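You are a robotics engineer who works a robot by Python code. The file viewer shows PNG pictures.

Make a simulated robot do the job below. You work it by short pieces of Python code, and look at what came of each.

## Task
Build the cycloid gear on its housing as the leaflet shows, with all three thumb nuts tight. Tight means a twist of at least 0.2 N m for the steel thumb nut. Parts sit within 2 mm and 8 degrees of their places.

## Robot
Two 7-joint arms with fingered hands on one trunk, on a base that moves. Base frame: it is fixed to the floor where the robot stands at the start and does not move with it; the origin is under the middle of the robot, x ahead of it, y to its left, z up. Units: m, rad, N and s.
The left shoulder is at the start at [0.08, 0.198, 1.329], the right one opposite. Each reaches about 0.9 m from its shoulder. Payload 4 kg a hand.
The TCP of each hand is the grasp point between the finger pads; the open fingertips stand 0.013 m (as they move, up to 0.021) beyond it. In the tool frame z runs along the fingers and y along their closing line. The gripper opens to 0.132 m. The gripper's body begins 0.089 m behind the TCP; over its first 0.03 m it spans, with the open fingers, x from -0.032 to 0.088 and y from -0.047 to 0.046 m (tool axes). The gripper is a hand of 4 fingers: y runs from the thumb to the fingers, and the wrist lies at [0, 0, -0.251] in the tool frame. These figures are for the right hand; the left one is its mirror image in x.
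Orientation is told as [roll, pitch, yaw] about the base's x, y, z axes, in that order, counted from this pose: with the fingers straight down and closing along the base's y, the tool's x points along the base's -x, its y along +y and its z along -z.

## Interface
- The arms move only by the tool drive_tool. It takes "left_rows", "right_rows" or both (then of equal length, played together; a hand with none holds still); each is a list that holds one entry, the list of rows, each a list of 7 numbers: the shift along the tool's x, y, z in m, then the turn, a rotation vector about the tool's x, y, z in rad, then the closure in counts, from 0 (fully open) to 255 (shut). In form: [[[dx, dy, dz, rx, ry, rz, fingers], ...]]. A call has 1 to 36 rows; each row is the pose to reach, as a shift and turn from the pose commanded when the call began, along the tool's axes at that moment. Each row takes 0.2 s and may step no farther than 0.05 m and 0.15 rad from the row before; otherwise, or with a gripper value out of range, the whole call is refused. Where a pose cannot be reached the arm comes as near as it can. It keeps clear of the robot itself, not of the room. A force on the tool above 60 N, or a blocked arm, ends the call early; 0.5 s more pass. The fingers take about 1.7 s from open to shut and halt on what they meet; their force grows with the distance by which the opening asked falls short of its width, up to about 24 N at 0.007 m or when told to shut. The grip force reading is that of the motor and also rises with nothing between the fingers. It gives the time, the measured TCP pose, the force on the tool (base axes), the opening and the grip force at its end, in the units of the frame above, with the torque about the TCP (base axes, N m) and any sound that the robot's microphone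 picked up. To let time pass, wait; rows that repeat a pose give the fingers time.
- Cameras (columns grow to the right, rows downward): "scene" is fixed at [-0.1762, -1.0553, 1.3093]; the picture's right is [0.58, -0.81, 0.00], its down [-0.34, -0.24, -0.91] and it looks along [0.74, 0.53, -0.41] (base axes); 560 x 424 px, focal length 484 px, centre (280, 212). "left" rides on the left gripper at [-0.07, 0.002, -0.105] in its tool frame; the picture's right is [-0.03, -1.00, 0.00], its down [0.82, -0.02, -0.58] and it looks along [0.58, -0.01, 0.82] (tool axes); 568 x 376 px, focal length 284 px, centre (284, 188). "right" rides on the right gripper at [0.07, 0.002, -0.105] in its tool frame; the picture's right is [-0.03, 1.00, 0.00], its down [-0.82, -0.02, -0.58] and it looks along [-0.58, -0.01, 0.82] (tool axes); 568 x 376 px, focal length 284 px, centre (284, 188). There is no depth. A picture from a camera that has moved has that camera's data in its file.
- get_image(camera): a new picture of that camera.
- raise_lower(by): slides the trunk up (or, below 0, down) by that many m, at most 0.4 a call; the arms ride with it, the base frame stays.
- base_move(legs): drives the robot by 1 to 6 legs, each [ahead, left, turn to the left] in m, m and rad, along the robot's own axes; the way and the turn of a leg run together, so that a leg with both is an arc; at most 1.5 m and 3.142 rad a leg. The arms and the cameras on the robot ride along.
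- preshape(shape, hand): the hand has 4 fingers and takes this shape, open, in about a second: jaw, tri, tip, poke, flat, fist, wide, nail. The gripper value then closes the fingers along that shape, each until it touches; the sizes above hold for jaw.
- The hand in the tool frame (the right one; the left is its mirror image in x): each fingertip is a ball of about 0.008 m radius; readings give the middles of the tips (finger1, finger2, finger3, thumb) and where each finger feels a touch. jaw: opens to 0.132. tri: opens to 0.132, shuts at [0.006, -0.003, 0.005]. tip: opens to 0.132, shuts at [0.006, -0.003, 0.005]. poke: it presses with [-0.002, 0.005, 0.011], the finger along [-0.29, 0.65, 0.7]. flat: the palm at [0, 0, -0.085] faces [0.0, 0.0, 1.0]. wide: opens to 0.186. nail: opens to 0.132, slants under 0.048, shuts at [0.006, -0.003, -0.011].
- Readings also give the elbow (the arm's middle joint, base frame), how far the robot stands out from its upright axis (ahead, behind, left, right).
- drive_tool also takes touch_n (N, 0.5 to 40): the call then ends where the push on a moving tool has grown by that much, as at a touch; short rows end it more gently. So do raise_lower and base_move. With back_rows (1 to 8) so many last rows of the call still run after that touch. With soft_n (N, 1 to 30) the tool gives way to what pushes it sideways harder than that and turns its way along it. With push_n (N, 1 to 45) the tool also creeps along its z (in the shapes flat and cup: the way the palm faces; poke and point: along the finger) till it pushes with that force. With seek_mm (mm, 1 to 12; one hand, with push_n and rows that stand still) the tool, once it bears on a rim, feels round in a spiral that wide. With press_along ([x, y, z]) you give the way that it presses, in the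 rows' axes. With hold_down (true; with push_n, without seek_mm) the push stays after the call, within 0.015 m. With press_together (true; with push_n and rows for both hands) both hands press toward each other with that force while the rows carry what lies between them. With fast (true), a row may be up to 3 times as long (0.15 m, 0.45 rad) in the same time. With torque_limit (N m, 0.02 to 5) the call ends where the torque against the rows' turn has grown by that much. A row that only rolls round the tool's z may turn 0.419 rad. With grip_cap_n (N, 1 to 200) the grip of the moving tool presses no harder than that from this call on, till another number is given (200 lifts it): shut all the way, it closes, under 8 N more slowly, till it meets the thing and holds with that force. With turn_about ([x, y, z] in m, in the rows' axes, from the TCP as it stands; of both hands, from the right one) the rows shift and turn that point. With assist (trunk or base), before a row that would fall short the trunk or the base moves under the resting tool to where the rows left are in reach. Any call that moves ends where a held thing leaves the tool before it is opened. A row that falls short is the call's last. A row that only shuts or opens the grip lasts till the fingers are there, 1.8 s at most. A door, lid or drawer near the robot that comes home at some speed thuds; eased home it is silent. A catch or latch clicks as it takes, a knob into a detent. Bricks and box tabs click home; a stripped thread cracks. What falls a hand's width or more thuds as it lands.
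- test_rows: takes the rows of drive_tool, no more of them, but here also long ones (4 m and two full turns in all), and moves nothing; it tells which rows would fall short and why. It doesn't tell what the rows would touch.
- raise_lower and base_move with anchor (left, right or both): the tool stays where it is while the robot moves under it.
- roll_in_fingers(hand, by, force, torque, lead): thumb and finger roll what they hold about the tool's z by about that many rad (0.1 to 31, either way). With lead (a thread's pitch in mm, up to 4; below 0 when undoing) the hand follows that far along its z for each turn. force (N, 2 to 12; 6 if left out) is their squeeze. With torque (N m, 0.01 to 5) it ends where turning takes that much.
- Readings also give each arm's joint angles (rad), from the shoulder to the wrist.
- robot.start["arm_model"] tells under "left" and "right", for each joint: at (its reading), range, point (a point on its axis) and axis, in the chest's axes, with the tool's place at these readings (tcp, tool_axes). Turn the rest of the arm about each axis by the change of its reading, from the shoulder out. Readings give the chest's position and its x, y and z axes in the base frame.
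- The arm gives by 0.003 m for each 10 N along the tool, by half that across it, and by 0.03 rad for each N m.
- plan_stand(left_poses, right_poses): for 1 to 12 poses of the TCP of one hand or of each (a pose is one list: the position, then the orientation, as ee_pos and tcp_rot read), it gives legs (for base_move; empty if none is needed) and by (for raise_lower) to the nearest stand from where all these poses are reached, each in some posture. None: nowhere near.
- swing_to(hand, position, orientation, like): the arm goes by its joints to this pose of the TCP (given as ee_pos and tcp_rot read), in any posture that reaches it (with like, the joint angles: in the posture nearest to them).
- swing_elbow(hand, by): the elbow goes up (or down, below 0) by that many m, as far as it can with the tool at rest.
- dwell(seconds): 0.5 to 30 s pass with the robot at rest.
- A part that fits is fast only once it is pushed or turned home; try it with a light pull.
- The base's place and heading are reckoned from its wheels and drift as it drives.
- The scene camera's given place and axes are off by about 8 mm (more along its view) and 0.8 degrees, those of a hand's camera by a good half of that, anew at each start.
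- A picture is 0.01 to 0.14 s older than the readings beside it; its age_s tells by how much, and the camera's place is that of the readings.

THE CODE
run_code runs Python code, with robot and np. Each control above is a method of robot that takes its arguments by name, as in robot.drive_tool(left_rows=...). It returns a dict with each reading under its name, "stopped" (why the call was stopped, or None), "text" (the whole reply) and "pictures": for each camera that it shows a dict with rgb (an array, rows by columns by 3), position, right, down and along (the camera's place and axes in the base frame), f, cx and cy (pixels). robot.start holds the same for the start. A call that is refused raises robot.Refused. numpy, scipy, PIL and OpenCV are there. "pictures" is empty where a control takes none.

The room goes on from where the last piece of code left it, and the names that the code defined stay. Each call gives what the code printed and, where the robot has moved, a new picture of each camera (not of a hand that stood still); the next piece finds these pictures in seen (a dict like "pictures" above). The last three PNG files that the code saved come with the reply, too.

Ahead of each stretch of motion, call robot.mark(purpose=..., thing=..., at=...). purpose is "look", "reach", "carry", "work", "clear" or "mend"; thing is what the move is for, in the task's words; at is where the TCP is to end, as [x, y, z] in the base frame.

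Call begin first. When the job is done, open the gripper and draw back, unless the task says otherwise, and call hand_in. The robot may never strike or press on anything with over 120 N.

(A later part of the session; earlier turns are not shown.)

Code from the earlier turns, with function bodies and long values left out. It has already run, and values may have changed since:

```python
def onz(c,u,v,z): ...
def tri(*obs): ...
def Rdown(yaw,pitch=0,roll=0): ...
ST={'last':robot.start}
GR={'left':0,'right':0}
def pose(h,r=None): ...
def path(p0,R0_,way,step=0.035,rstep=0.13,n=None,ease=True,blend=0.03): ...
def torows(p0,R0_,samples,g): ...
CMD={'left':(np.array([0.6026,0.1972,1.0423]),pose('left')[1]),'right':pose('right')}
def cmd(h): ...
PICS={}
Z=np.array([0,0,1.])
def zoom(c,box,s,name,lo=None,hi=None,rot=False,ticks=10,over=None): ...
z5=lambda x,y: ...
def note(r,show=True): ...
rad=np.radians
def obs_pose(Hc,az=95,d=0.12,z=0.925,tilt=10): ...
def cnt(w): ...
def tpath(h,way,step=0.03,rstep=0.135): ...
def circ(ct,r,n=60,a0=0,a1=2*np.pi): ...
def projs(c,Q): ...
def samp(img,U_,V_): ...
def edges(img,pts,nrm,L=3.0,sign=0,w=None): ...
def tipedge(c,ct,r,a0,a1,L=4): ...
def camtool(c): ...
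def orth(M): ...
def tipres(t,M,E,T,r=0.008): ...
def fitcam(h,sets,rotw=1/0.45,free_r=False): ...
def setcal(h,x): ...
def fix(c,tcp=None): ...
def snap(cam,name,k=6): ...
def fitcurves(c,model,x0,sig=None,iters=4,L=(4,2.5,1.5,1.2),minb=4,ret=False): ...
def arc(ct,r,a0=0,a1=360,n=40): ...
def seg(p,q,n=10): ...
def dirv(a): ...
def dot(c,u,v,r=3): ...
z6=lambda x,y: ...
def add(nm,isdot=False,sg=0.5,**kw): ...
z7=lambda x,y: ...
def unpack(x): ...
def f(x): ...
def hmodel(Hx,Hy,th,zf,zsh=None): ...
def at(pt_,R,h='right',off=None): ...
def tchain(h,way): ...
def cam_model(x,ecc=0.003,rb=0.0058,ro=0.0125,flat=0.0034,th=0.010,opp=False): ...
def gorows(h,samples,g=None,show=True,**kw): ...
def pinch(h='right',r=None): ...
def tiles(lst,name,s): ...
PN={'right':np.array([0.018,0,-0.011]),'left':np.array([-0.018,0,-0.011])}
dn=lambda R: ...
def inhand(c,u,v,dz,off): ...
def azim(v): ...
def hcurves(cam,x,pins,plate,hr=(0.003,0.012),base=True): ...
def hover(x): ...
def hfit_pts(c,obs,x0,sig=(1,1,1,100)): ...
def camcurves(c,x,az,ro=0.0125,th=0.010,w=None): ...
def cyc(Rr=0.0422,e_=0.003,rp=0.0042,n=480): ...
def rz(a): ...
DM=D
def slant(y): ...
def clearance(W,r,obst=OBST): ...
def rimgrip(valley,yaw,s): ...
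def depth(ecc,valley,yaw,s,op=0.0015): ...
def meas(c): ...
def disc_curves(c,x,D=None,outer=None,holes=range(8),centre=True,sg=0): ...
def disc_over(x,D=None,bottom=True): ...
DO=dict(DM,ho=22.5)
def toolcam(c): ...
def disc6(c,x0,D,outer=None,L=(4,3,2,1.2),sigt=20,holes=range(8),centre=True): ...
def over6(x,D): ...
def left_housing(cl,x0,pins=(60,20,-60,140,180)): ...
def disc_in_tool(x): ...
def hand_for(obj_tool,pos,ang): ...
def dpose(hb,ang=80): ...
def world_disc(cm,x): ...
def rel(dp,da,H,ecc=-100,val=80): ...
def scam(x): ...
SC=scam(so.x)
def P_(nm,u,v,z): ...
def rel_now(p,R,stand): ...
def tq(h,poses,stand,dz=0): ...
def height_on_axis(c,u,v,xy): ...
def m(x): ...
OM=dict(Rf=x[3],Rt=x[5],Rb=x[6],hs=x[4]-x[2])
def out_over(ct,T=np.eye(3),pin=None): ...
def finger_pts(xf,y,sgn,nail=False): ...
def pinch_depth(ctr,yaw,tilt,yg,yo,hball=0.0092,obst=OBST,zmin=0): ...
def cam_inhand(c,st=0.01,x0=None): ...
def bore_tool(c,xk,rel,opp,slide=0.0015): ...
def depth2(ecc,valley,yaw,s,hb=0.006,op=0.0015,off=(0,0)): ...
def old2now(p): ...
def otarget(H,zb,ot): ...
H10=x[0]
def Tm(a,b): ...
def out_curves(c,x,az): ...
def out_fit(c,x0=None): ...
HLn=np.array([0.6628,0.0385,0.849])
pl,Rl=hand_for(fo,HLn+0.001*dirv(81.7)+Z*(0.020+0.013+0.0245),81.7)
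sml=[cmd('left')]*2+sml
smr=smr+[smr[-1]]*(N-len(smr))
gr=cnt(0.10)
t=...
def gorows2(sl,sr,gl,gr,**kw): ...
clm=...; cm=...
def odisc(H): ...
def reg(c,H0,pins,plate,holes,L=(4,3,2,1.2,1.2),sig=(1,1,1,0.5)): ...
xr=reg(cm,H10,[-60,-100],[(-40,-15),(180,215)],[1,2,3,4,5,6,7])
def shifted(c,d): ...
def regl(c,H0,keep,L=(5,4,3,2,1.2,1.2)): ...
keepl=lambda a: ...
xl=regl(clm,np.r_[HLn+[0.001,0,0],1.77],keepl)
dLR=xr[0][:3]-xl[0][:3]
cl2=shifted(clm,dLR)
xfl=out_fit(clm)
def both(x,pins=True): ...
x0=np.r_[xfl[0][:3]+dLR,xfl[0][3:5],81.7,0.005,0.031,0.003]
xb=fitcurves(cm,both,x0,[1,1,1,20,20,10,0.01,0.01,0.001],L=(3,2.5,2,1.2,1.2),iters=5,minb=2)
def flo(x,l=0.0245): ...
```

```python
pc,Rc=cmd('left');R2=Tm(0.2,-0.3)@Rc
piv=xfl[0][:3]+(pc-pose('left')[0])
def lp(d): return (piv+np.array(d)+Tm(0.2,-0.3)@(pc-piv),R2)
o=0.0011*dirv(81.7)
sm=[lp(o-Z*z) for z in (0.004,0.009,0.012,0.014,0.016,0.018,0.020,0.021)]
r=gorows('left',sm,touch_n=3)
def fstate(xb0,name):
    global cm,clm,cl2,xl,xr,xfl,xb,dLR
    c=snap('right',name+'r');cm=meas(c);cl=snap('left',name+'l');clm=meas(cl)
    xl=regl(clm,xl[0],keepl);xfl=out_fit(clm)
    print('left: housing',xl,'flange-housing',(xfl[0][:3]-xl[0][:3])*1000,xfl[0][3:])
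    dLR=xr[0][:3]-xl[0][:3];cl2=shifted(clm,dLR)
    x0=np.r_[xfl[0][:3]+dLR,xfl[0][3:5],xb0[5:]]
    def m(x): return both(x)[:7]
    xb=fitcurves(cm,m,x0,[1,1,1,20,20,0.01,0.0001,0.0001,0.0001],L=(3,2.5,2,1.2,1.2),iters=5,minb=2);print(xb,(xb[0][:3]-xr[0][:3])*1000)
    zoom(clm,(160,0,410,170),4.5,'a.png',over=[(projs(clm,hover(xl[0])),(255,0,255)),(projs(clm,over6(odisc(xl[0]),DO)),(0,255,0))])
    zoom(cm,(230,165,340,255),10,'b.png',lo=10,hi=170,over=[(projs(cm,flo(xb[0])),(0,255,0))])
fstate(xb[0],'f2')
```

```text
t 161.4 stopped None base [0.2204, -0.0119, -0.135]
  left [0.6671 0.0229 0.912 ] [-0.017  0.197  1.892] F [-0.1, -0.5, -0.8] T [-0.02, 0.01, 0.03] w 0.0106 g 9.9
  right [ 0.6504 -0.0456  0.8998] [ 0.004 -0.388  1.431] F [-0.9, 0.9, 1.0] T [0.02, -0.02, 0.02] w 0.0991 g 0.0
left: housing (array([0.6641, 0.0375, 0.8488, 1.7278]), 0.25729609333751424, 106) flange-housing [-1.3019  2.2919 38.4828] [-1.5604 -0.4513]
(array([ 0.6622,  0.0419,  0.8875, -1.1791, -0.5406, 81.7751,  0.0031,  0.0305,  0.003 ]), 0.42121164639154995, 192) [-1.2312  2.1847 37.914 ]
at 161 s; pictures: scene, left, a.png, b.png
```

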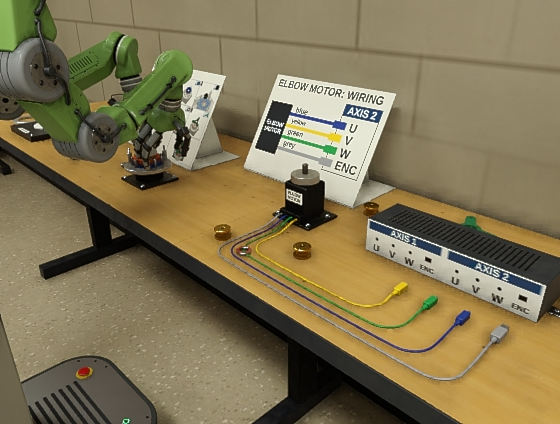

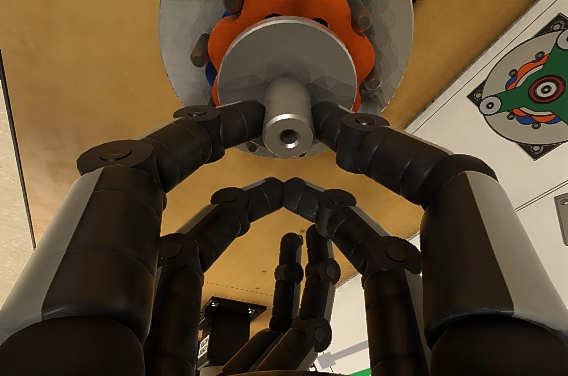

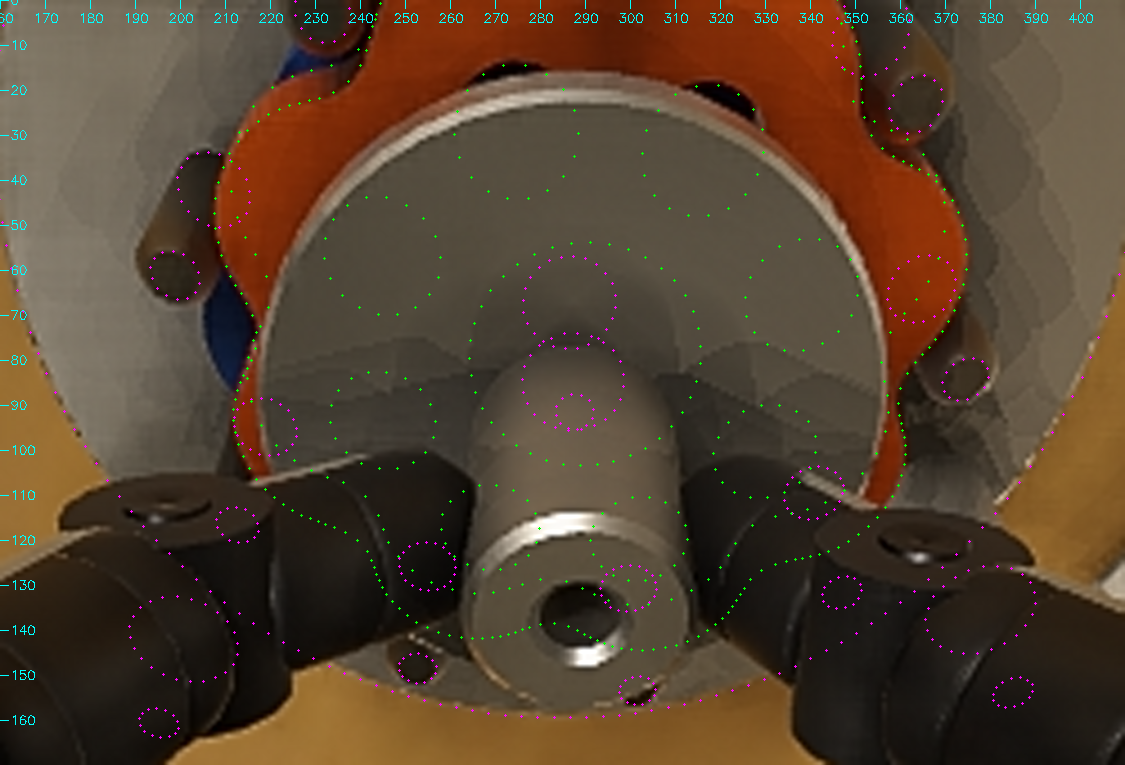

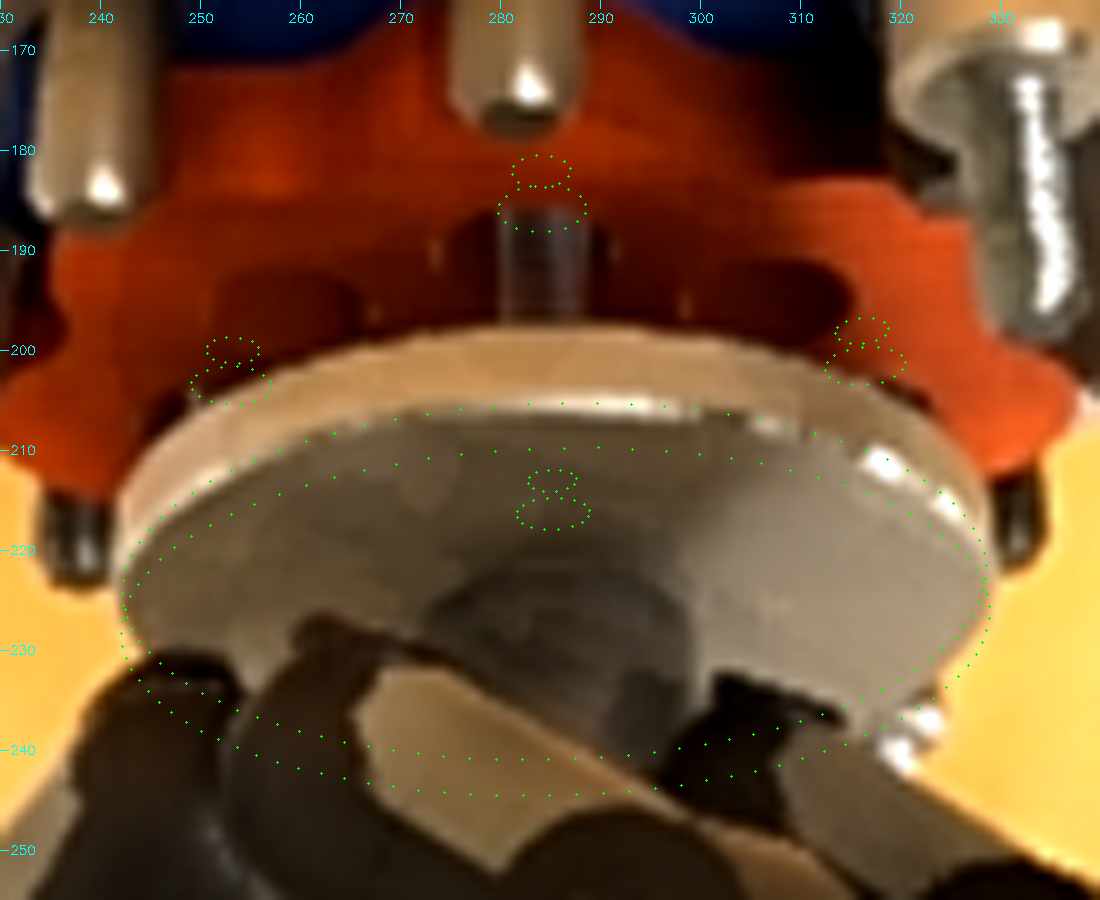

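```python
pc,Rc=cmd('left');T_=Tm(0.8,0.3)
piv=xfl[0][:3]+(pc-pose('left')[0])
def lp(d): return (piv+np.array(d)+T_@(pc-piv),T_@Rc)
o=np.array([0.0011,-0.0021,0])
sm=[lp(o*0.7-Z*0.0005),lp(o-Z*0.0012)]+[lp(o-Z*z) for z in (0.002,0.003,0.004,0.005,0.0062,0.0075,0.009,0.0105,0.012,0.013,0.014)]
r=gorows('left',sm,touch_n=4)
cl=snap('left','f3l');clm=meas(cl);c=snap('right','f3r');cm=meas(c)
xl=regl(clm,xl[0],keepl);xfl=out_fit(clm)
print('left: housing',xl,'flange-housing',(xfl[0][:3]-xl[0][:3])*1000,xfl[0][3:])
zoom(clm,(160,0,410,170),4.5,'a.png',over=[(projs(clm,hover(xl[0])),(255,0,255)),(projs(clm,over6(odisc(xl[0]),DO)),(0,255,0))])
zoom(cm,(230,155,340,245),10,'b.png',lo=10,hi=170,over=[(projs(cm,circ(xr[0][:3]+Z*0.02,0.0305,120)),(0,255,0))])
```

```text
t 164.2 stopped stopped in row 12 (left hand): the force on the tool changed by as much as was asked; the commanded pose now lies on the row's line, as far along as the tool got base [0.2204, -0.0119, -0.135]
  left [0.6684 0.022  0.9057] [-0.022  0.185  1.889] F [-0.2, -1.4, 6.9] T [0.12, 0.06, -0.01] w 0.007 g 10.5
  right [ 0.6502 -0.0459  0.8997] [ 0.004 -0.388  1.431] F [-0.7, 0.1, -0.1] T [-0.01, 0.02, -0.05] w 0.0991 g 0.0
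  > stopped in row 12 (left hand): the force on the tool changed by as much as was asked; the commanded pose now lies on the row's line, as far along as the tool got
left: housing (array([0.6638, 0.0386, 0.8485, 0.7028]), 0.24942245438920665, 107) flange-housing [-0.7913  2.824  29.9379] [9.179  0.3645]
at 164 s; pictures: scene, left, a.png, b.png
```

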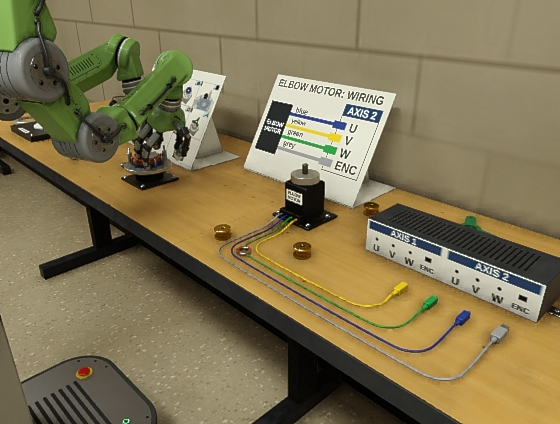

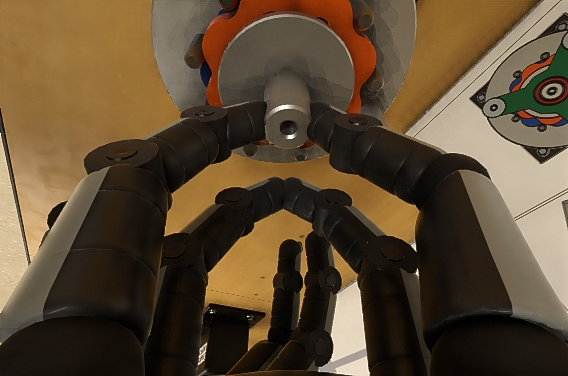

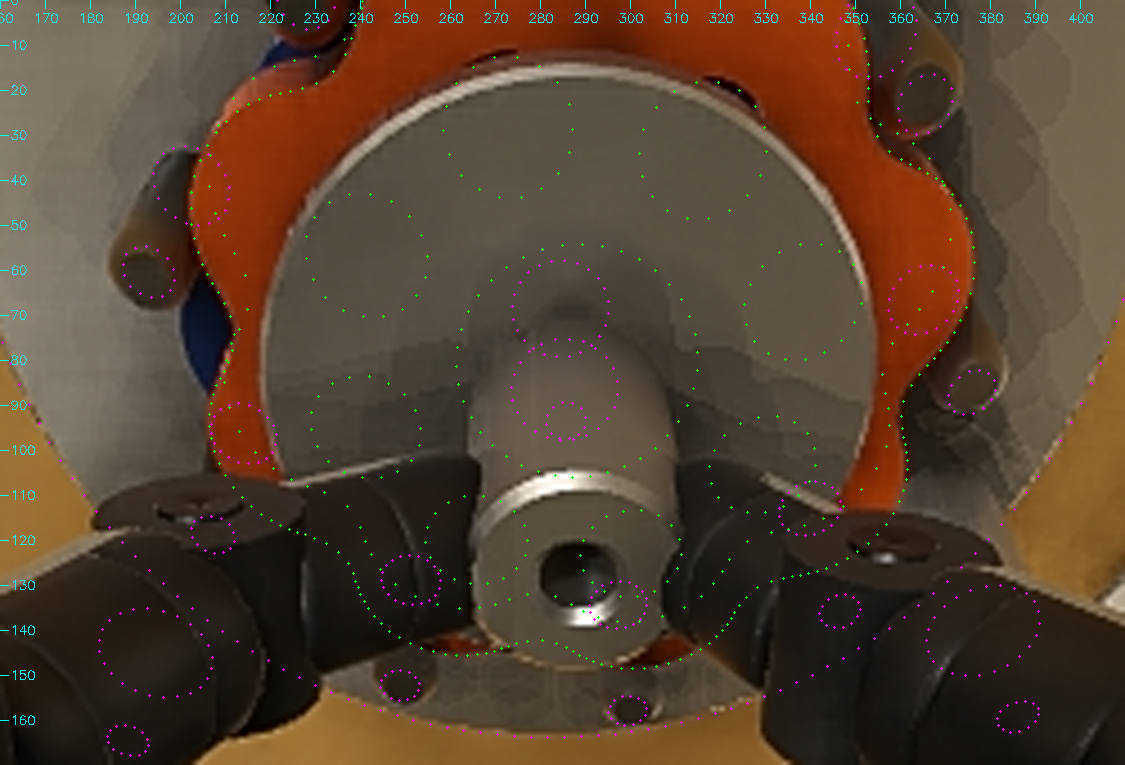

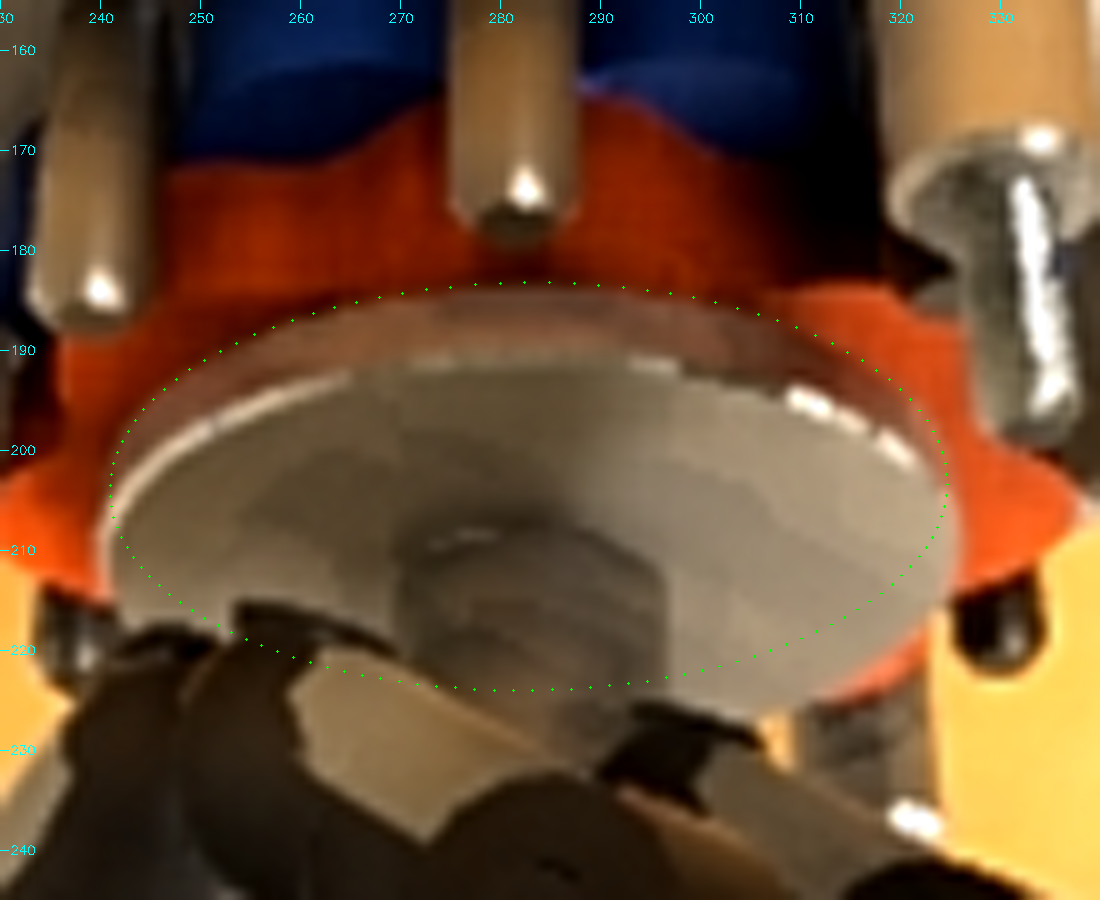

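```python
print(r['text'])
keep2=lambda a:(np.hypot(a[:,0]-286.5,(a[:,1]-81))>75)&(a[:,1]<100)&(a[:,1]>3)
xl=regl(clm,np.r_[xl[0][:3],1.75],keep2);print(xl)
q=onz(clm,286.3,81+0,xl[0][2]+0.0257)
xfl=out_fit(clm,np.r_[xl[0][:3]+Z*0.0257,0,0])
print('flange-housing',(xfl[0][:3]-xl[0][:3])*1000,xfl[0][3:],xfl[1:])
zoom(clm,(190,0,390,170),5.5,'a.png',over=[(projs(clm,out_over(xl[0][:3]+Z*0.0257)),(255,0,255)),(projs(clm,out_over(xfl[0][:3],Tm(*xfl[0][3:5]))),(0,255,0))])
xs=np.r_[xr[0][:3]+Z*0.0257,0,0,81.77,0.0057,0.0305,0.003]
zoom(cm,(230,155,340,245),10,'b.png',lo=10,hi=170,over=[(projs(cm,flo(xs)[:180]),(0,255,0)),(projs(cm,circ(xs[:3],0.01,40)),(0,255,0))])
```

```text
time: 164.2
left_ee_pos: [0.6684, 0.022, 0.9057]
left_tcp_rot: [-0.022, 0.185, 1.889]
left_force: [-0.2, -1.4, 6.9]
left_ft_torque: [0.12, 0.06, -0.01]
left_width: 0.007
left_grip_force: 10.5
left_shape: jaw
left_fingertips: [[-0.0181, 0.011, 0.0032], [0.0179, 0.0039, 0.0043], [0.0182, -0.0039, 0.0039], [-0.0173, -0.0131, 0.0047]]
left_touch: [[-0.0194, 0.0084, 0.0062], -, -, [-0.0181, -0.0114, 0.0039]]
left_joint angles: [-0.192, -0.445, 0.969, 1.435, 2.435, 2.304, -0.154]
left_elbow: [0.3668, 0.1565, 1.0752]
right_ee_pos: [0.6502, -0.0459, 0.8997]
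right_tcp_rot: [0.004, -0.388, 1.431]
right_force: [-0.7, 0.1, -0.1]
right_ft_torque: [-0.01, 0.02, -0.05]
right_width: 0.0991
right_grip_force: 0.0
right_shape: jaw
right_fingertips: [[0.018, 0.0575, 0.0062], [-0.0173, 0.0569, 0.0058], [-0.0177, -0.0581, 0.0051], [0.0177, -0.0583, 0.0051]]
right_joint angles: [-0.349, -0.138, 0.555, 1.56, 2.681, 2.295, -0.358]
right_elbow: [0.349, -0.2039, 1.0437]
left joints allow a turn about the tool's z of: [2.967, -3.316]
trunk travel left (down, up): [-0.76, 0.08]
robot x, y, heading: [0.2204, -0.0119, -0.135]
stands out: [0.506, 0.275, 0.277, 0.285]
chest position: [0.221, -0.0131, 1.3491]
chest axes: [[0.9911, -0.1334, -0.0011], [0.1334, 0.9911, 0.0], [0.001, -0.0002, 1.0]]
stopped in row 12 (left hand): the force on the tool changed by as much as was asked; the commanded pose now lies on the row's line, as far along as the tool got
(array([0.6637, 0.0386, 0.8485, 0.5905]), 0.25004705223979057, 123)
flange-housing [-0.4438  2.1023 28.3266] [0.1799 0.1739] (0.1288110946793427, 110)
at 164 s; pictures: a.png, b.png
```

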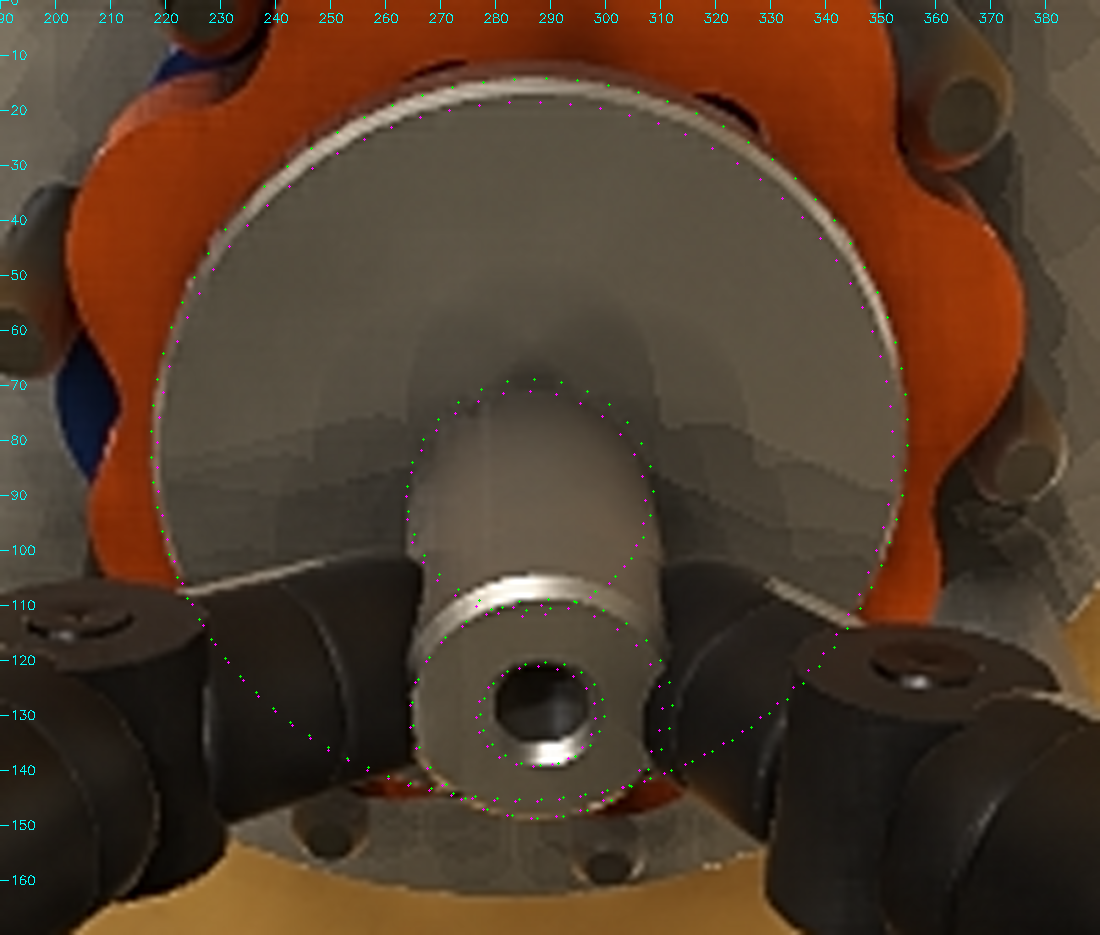

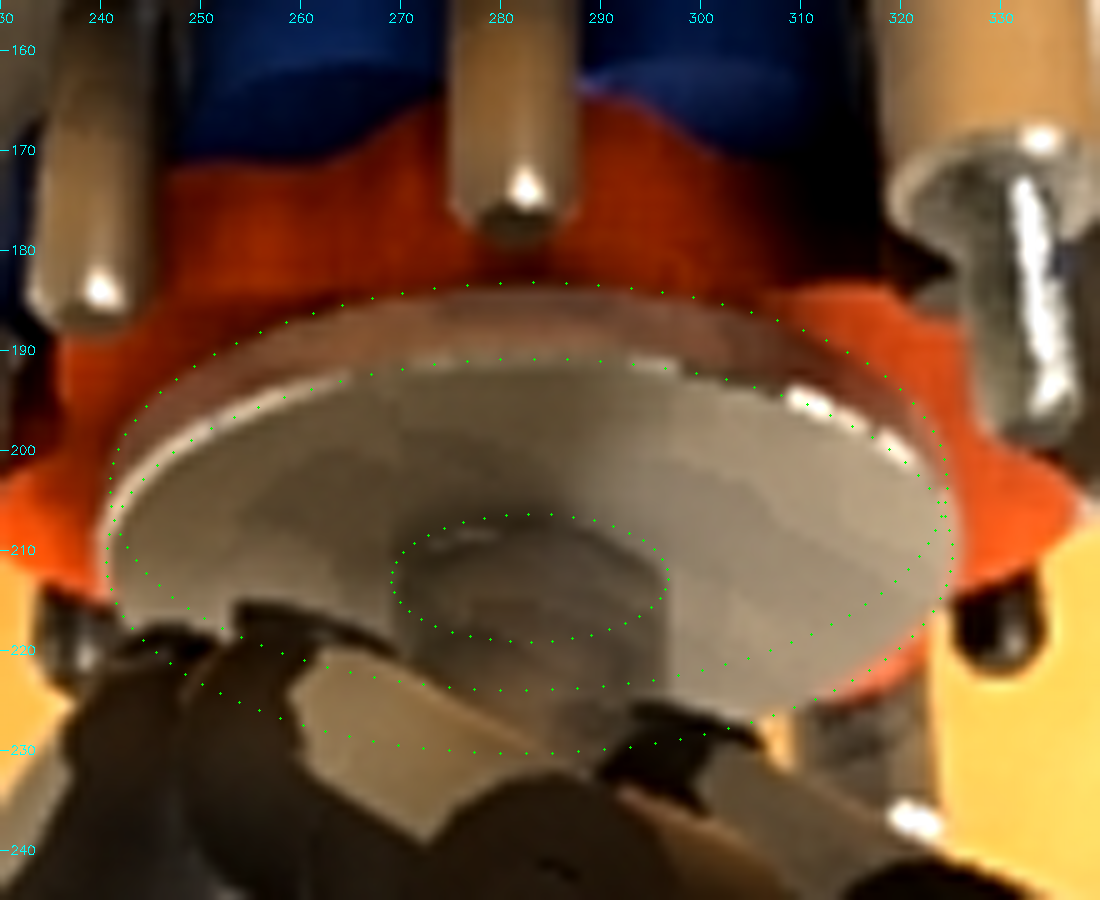

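```python
s=snap('scene','s9')
print(type(SC), list(SC.keys()) if isinstance(SC,dict) else '')
S=dict(SC);S['rgb']=s['rgb']
for nm,(u,v) in dict(sp1=(222.5,229),brg=(245,249),sp2=(302,246)).items(): print(nm,old2now(onz(S,u,v,0.812 if nm!='brg' else 0.807)))
zoom(S,(200,210,320,270),9,'a.png')
c12=meas(PICS['o12']);c7=meas(PICS['o7'])
for z in (0.81,0.813,0.816):
    print(z,[np.round(onz(c12,u,v,z),4) for u,v in ((281.2,236.3),(309,302),(340.4,329))], np.linalg.norm(onz(c12,268.8,236,z)-onz(c12,293.8,235.5,z)))
print(onz(c7,279.6,253.8,0.813), tri([(c12,281.2,236.3),(meas(PICS['f0']),293.5,14)]) if True else '')
```

```text
<class 'dict'> ['position', 'right', 'down', 'along', 'f', 'cx', 'cy', 'age_s', 'rgb']
sp1 [ 0.5444 -0.3677  0.812 ]
brg [ 0.5131 -0.4621  0.807 ]
sp2 [ 0.5887 -0.5554  0.812 ]
0.81 [array([0.6874, 0.1896, 0.81  ]), array([0.6714, 0.3126, 0.81  ]), array([0.6342, 0.3862, 0.81  ])] 0.025876788200194137
0.813 [array([0.6869, 0.1865, 0.813 ]), array([0.6711, 0.3078, 0.813 ]), array([0.6345, 0.3804, 0.813 ])] 0.025504566464417986
0.816 [array([0.6864, 0.1835, 0.816 ]), array([0.6708, 0.3029, 0.816 ]), array([0.6347, 0.3745, 0.816 ])] 0.025132344728641953
Traceback (most recent call last):
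  File "code121", line 10, in <module>
    print(onz(c7,279.6,253.8,0.813), tri([(c12,281.2,236.3),(meas(PICS['f0']),293.5,14)]) if True else '')
                                     ~~~^^^^^^^^^^^^^^^^^^^^^^^^^^^^^^^^^^^^^^^^^^^^^^^^^
  File "code2", line 10, in tri
    A=np.zeros((3,3));b=np.zeros(3);R=[ray(*o) for o in obs]
                                       ~~~^^^^
TypeError: ray() missing 1 required positional argument: 'v'
at 164 s; pictures: a.png
```

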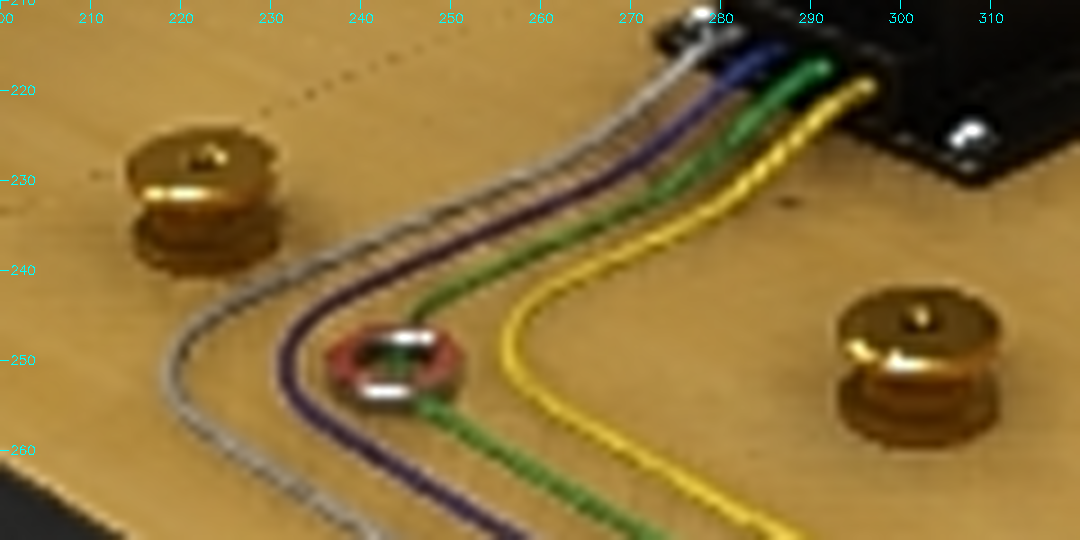

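```python
print(tri((c12,281.2,236.3),(meas(PICS['f0']),293.5,14)))
for nm,(u,v,z) in dict(sp1=(222.5,228,0.825),brg=(243.8,250,0.807),sp2=(302,246,0.825)).items(): print(nm,old2now(onz(S,u,v,z)))
pb=old2now([0.5048,-0.4711,0.807]);print(pb)
for yaw in (70,50,-40):
    Rb=Rdown(rad(yaw),rad(-15))
    h1=at(np.r_[pb[:2],0.835],Rb,off=PN['right']);h2=at(np.r_[pb[:2],0.808],Rb,off=PN['right'])
    Rq=Rdown(rad(51.7 if yaw>0 else -8.3),rad(-15))
    way=[(np.array([0.60,-0.20,0.91]),Rdown(rad((82+yaw)/2),rad(-18))),(h1[0]+[0,0.02,0.04],Rb),h1,h2,(h1[0]+[0,0,0.05],Rb),(np.array([0.62,-0.15,0.93]),Rq)]
    print(yaw,tchain('right',way))
```

```text
(array([0.6869, 0.1886, 0.8109]), [0.00037937676230870537, 0.00037937676230863463])
sp1 [ 0.53   -0.3824  0.825 ]
brg [ 0.5084 -0.4629  0.807 ]
sp2 [ 0.5696 -0.5685  0.825 ]
[ 0.5081 -0.4626  0.807 ]
70 every row is in reach
50 every row is in reach
-40 every row is in reach
at 164 s; pictures: scene
```

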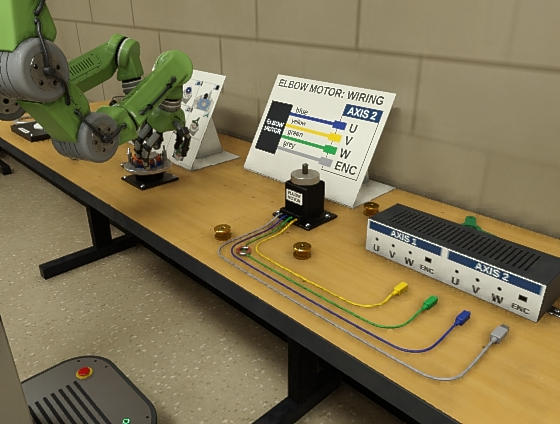

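```python
pc,Rc=cmd('left')
robot.mark(purpose='clear',thing='output flange',at=list(pc+Z*0.045))
g=cnt(0.038)
r=gorows('left',[(pc,Rc),(pc+Z*0.003,Rc),(pc+Z*0.014,Rc),(pc+Z*0.032,Rc),(pc+[0,0.008,0.048],Rc)],g=g)
cl=snap('left','f4l');clm=meas(cl);c=snap('right','f4r');cm=meas(c)
zoom(cm,(220,150,350,270),8,'b.png',over=[(projs(cm,flo(xs)[:180]),(0,255,0)),(projs(cm,circ(xs[:3],0.01,40)),(0,255,0)),(projs(cm,circ(xs[:3]+Z*OM['hs'],OM['Rt'],40)),(0,255,0))])
```

```text
t 167.5 stopped None base [0.2204, -0.0119, -0.135]
  left [0.6683 0.0304 0.9509] [-0.02   0.183  1.89 ] F [0.5, -0.5, -0.6] T [-0.02, 0.0, 0.04] w 0.0389 g 0.0
  right [ 0.6503 -0.0456  0.8998] [ 0.004 -0.388  1.431] F [0.0, -0.4, 0.0] T [0.01, -0.02, -0.01] w 0.0991 g 0.1
at 168 s; pictures: scene, left, b.png
```

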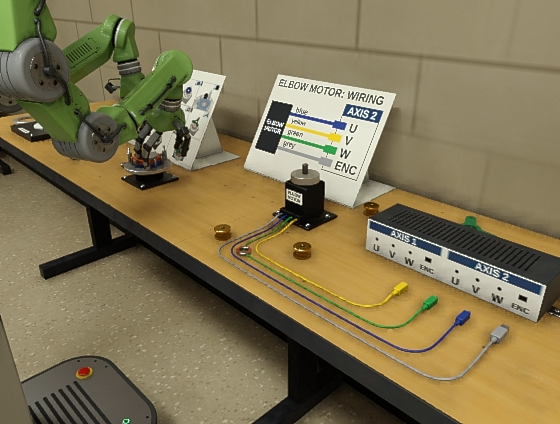

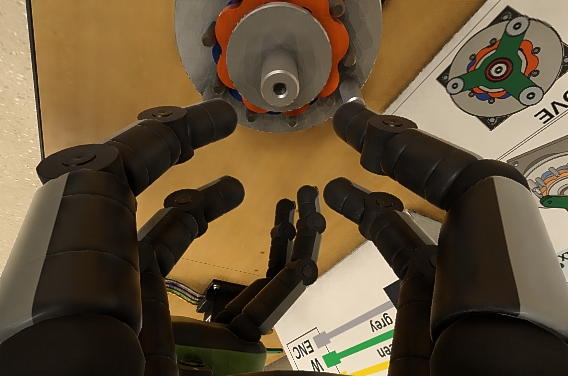

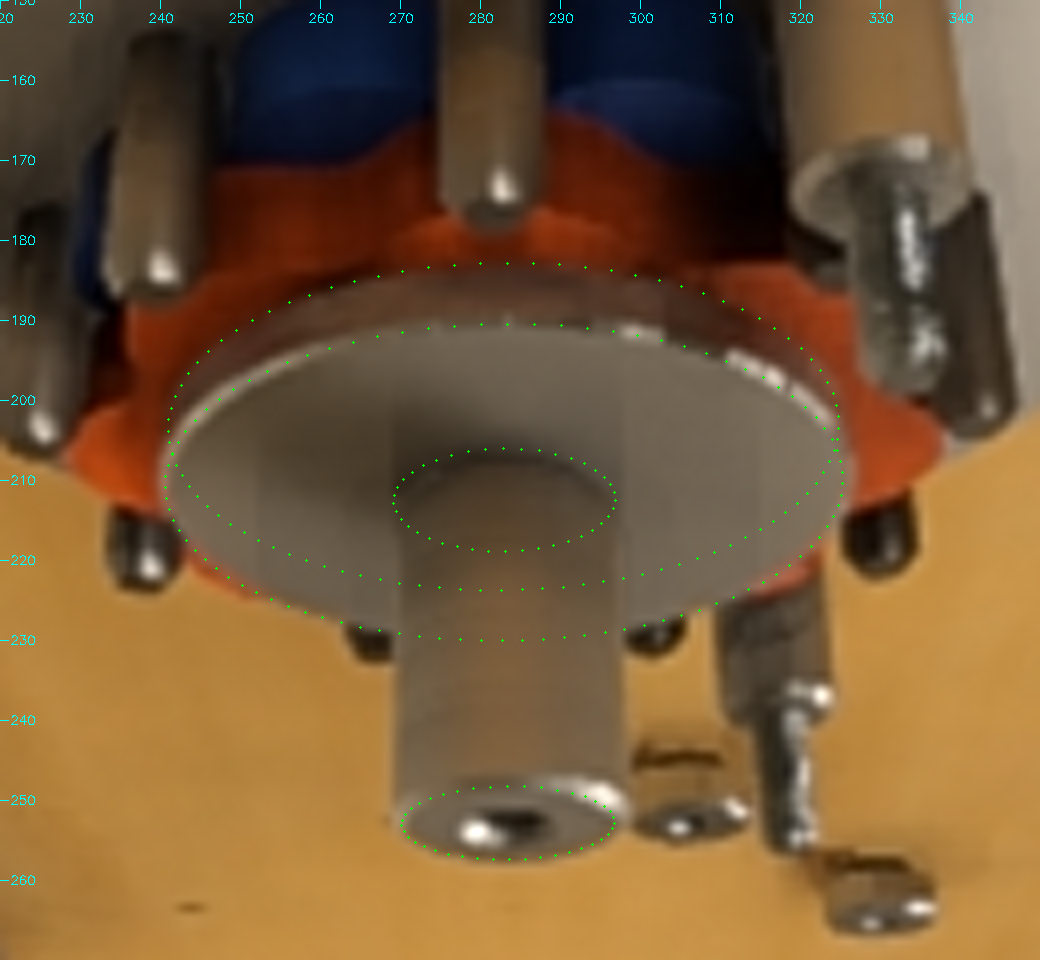

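```python
Rb=Rdown(rad(52),rad(-15))
h1=at(np.r_[pb[:2],0.832],Rb,off=PN['right'])
robot.mark(purpose='reach',thing='bearing',at=list(at(np.r_[pb[:2],0.809],Rb,off=PN['right'])[0]))
r=note(robot.preshape(shape='nail',hand='right'),False);GR['right']=0
wr=[(np.array([0.60,-0.20,0.905]),Rdown(rad(70),rad(-19))),(h1[0]+[0.005,0.025,0.04],Rb),h1]
wl=[(np.array([0.682,0.185,0.975]),Rdown(rad(112),rad(6)))]
smr=path(*cmd('right'),wr,0.04,0.135);sml=path(*cmd('left'),wl,0.03,0.1);sml+=[sml[-1]]*(len(smr)-len(sml))
t=robot.test_rows(left_rows=[torows(*cmd('left'),sml,GR['left'])],right_rows=[torows(*cmd('right'),smr,cnt(0.044))])['text'].split('\n')[0];print(t,len(smr))
if 'every row' in t:
    r=gorows2(sml,smr,GR['left'],cnt(0.044))
    c=snap('right','b1');cm=meas(c);cl=snap('left','n0');clm=meas(cl)
    zoom(cm,(220,50,340,170),9,'a.png',over=[(projs(cm,circ(pb,0.016,60)),(0,255,0))])
    zoom(clm,(240,20,340,120),10,'b.png')
```

```text
every row is in reach 13
t 171.5 stopped None base [0.2204, -0.0119, -0.135]
  left [0.6827 0.184  0.9759] [0.004 0.1   1.951] F [0.5, 0.3, 0.7] T [-0.01, -0.02, 0.03] w 0.0389 g 0.1
  right [ 0.5232 -0.4485  0.8253] [ 0.007 -0.263  0.911] F [0.2, -0.8, 0.1] T [-0.01, 0.0, 0.02] w 0.0426 g 0.1
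at 172 s; pictures: scene, right, left, a.png, b.png
```

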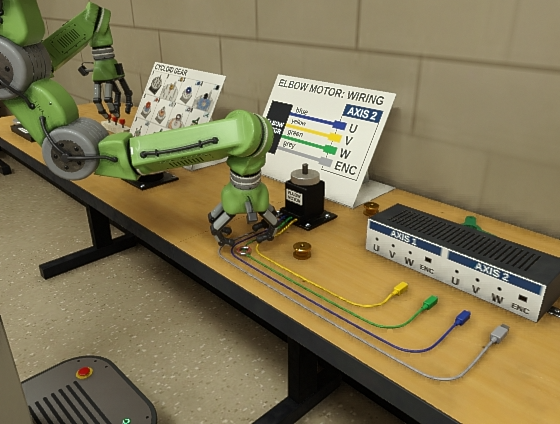

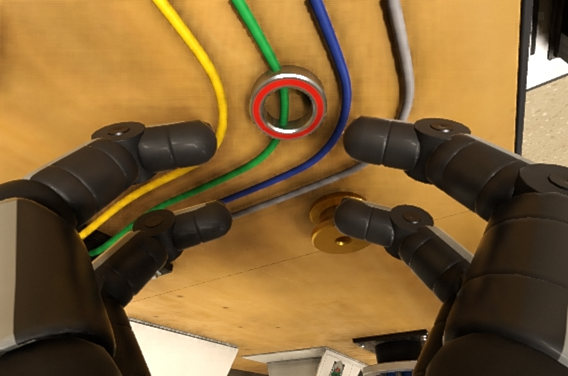

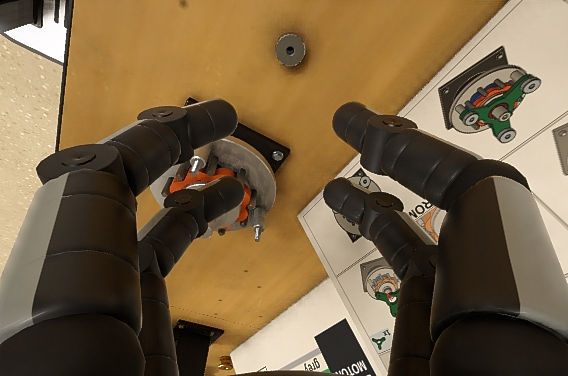

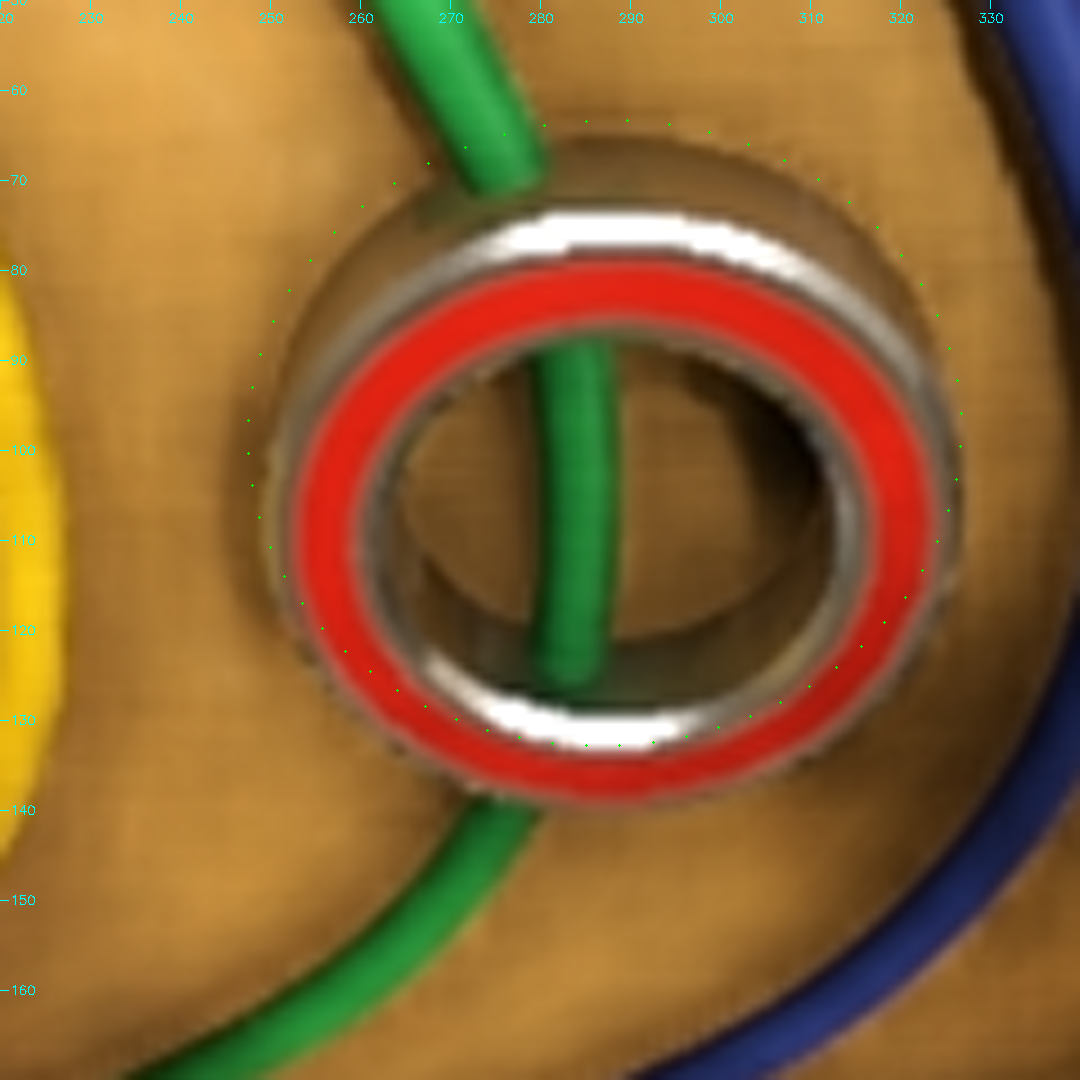

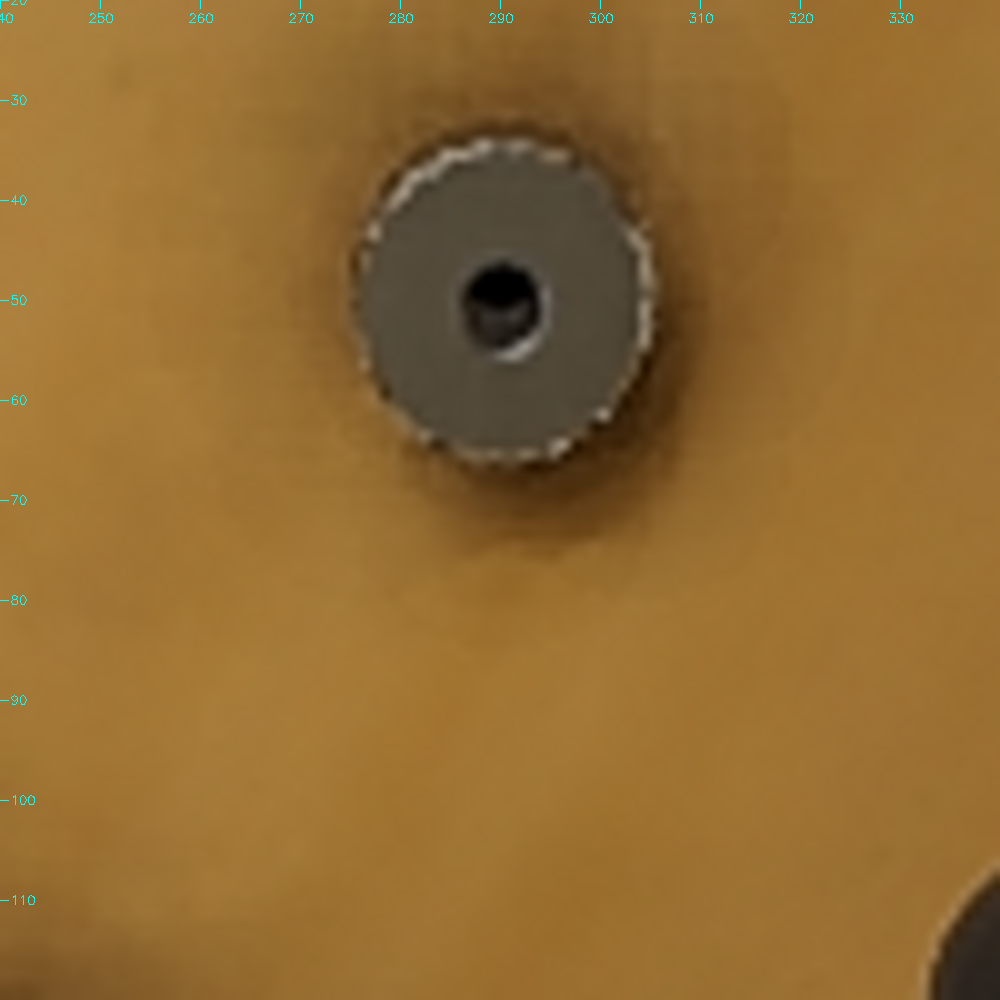

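```python
az=52+180
def bm(x):
    ct=np.array(x[:3])
    return [(cm,*arc(ct,x[3],0,360,60),np.array([1,-0.6,-0.4])),(cm,*arc(ct,x[4],0,360,50),np.array([-1,0.6,0.4])),(cm,*arc(ct-Z*x[5],0.016,az-70,az+70,30),0),
            (cm,*arc(ct-Z*0.002,0.016,az+75,az+95,6),0),(cm,*arc(ct-Z*0.002,0.016,az-95,az-75,6),0)]
q=onz(cm,288.2,110.5,0.8075);print(q)
for z in (0.807,0.809):
    print(z,np.linalg.norm(onz(cm,249.3,107,z)-onz(cm,327.2,106,z)),np.linalg.norm(onz(cm,252.8,109.5,z)-onz(cm,323.6,108.5,z)),np.linalg.norm(onz(cm,259.6,110,z)-onz(cm,317,109,z)))
```

```text
[ 0.5102 -0.4594  0.8075]
0.807 0.032096774215189486 0.029403015370685587 0.023875999260626495
0.809 0.0314584940641439 0.0288183036184648 0.023401198387733038
at 172 s; pictures: none, as the robot has not moved
```

```python
def ring(c,x,ro=0.01465,ri=0.0119,a=(0,360)):
    T=Tm(x[3],x[4]);out=[]
    for rr in (ro,ri):
        Q,Tn=arc(np.zeros(3),rr,a[0],a[1],50);out.append((c,np.array(x[:3])+Q@T.T,Tn@T.T,0))
    return out
xq=fitcurves(cm,lambda x:ring(cm,np.r_[x[:2],0.8073,0,0],x[2],x[3]),np.r_[q[:2],0.01465,0.0119],[1,1,1,1],L=(2,1.5,1.2));print(xq)
RBo,RBi=xq[0][2:4];bq=np.r_[xq[0][:2],0.8073]
zoom(cm,(220,50,340,170),9,'a.png',over=[(projs(cm,np.vstack([circ(bq,RBo,60),circ(bq,RBi,60),circ(bq-Z*0.007,0.016,60)])),(0,255,0))])
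pm,Rm=pose('right');pc,Rc=cmd('right');pin=pm+Rm@PN['right'];print(pin,pc+Rc@PN['right'])
tips=np.array(ST['last']['right_fingertips']);print(tips)
```

```text
(array([ 0.5105, -0.4589,  0.0146,  0.0119]), 0.3005299437333604, 100)
[ 0.5109 -0.4645  0.8312] [ 0.5081 -0.4626  0.832 ]
[[ 0.0182  0.03   -0.0106]
 [-0.0183  0.0308 -0.0089]
 [-0.0178 -0.0291 -0.0112]
 [ 0.0172 -0.0304 -0.011 ]]
at 172 s; pictures: a.png
```

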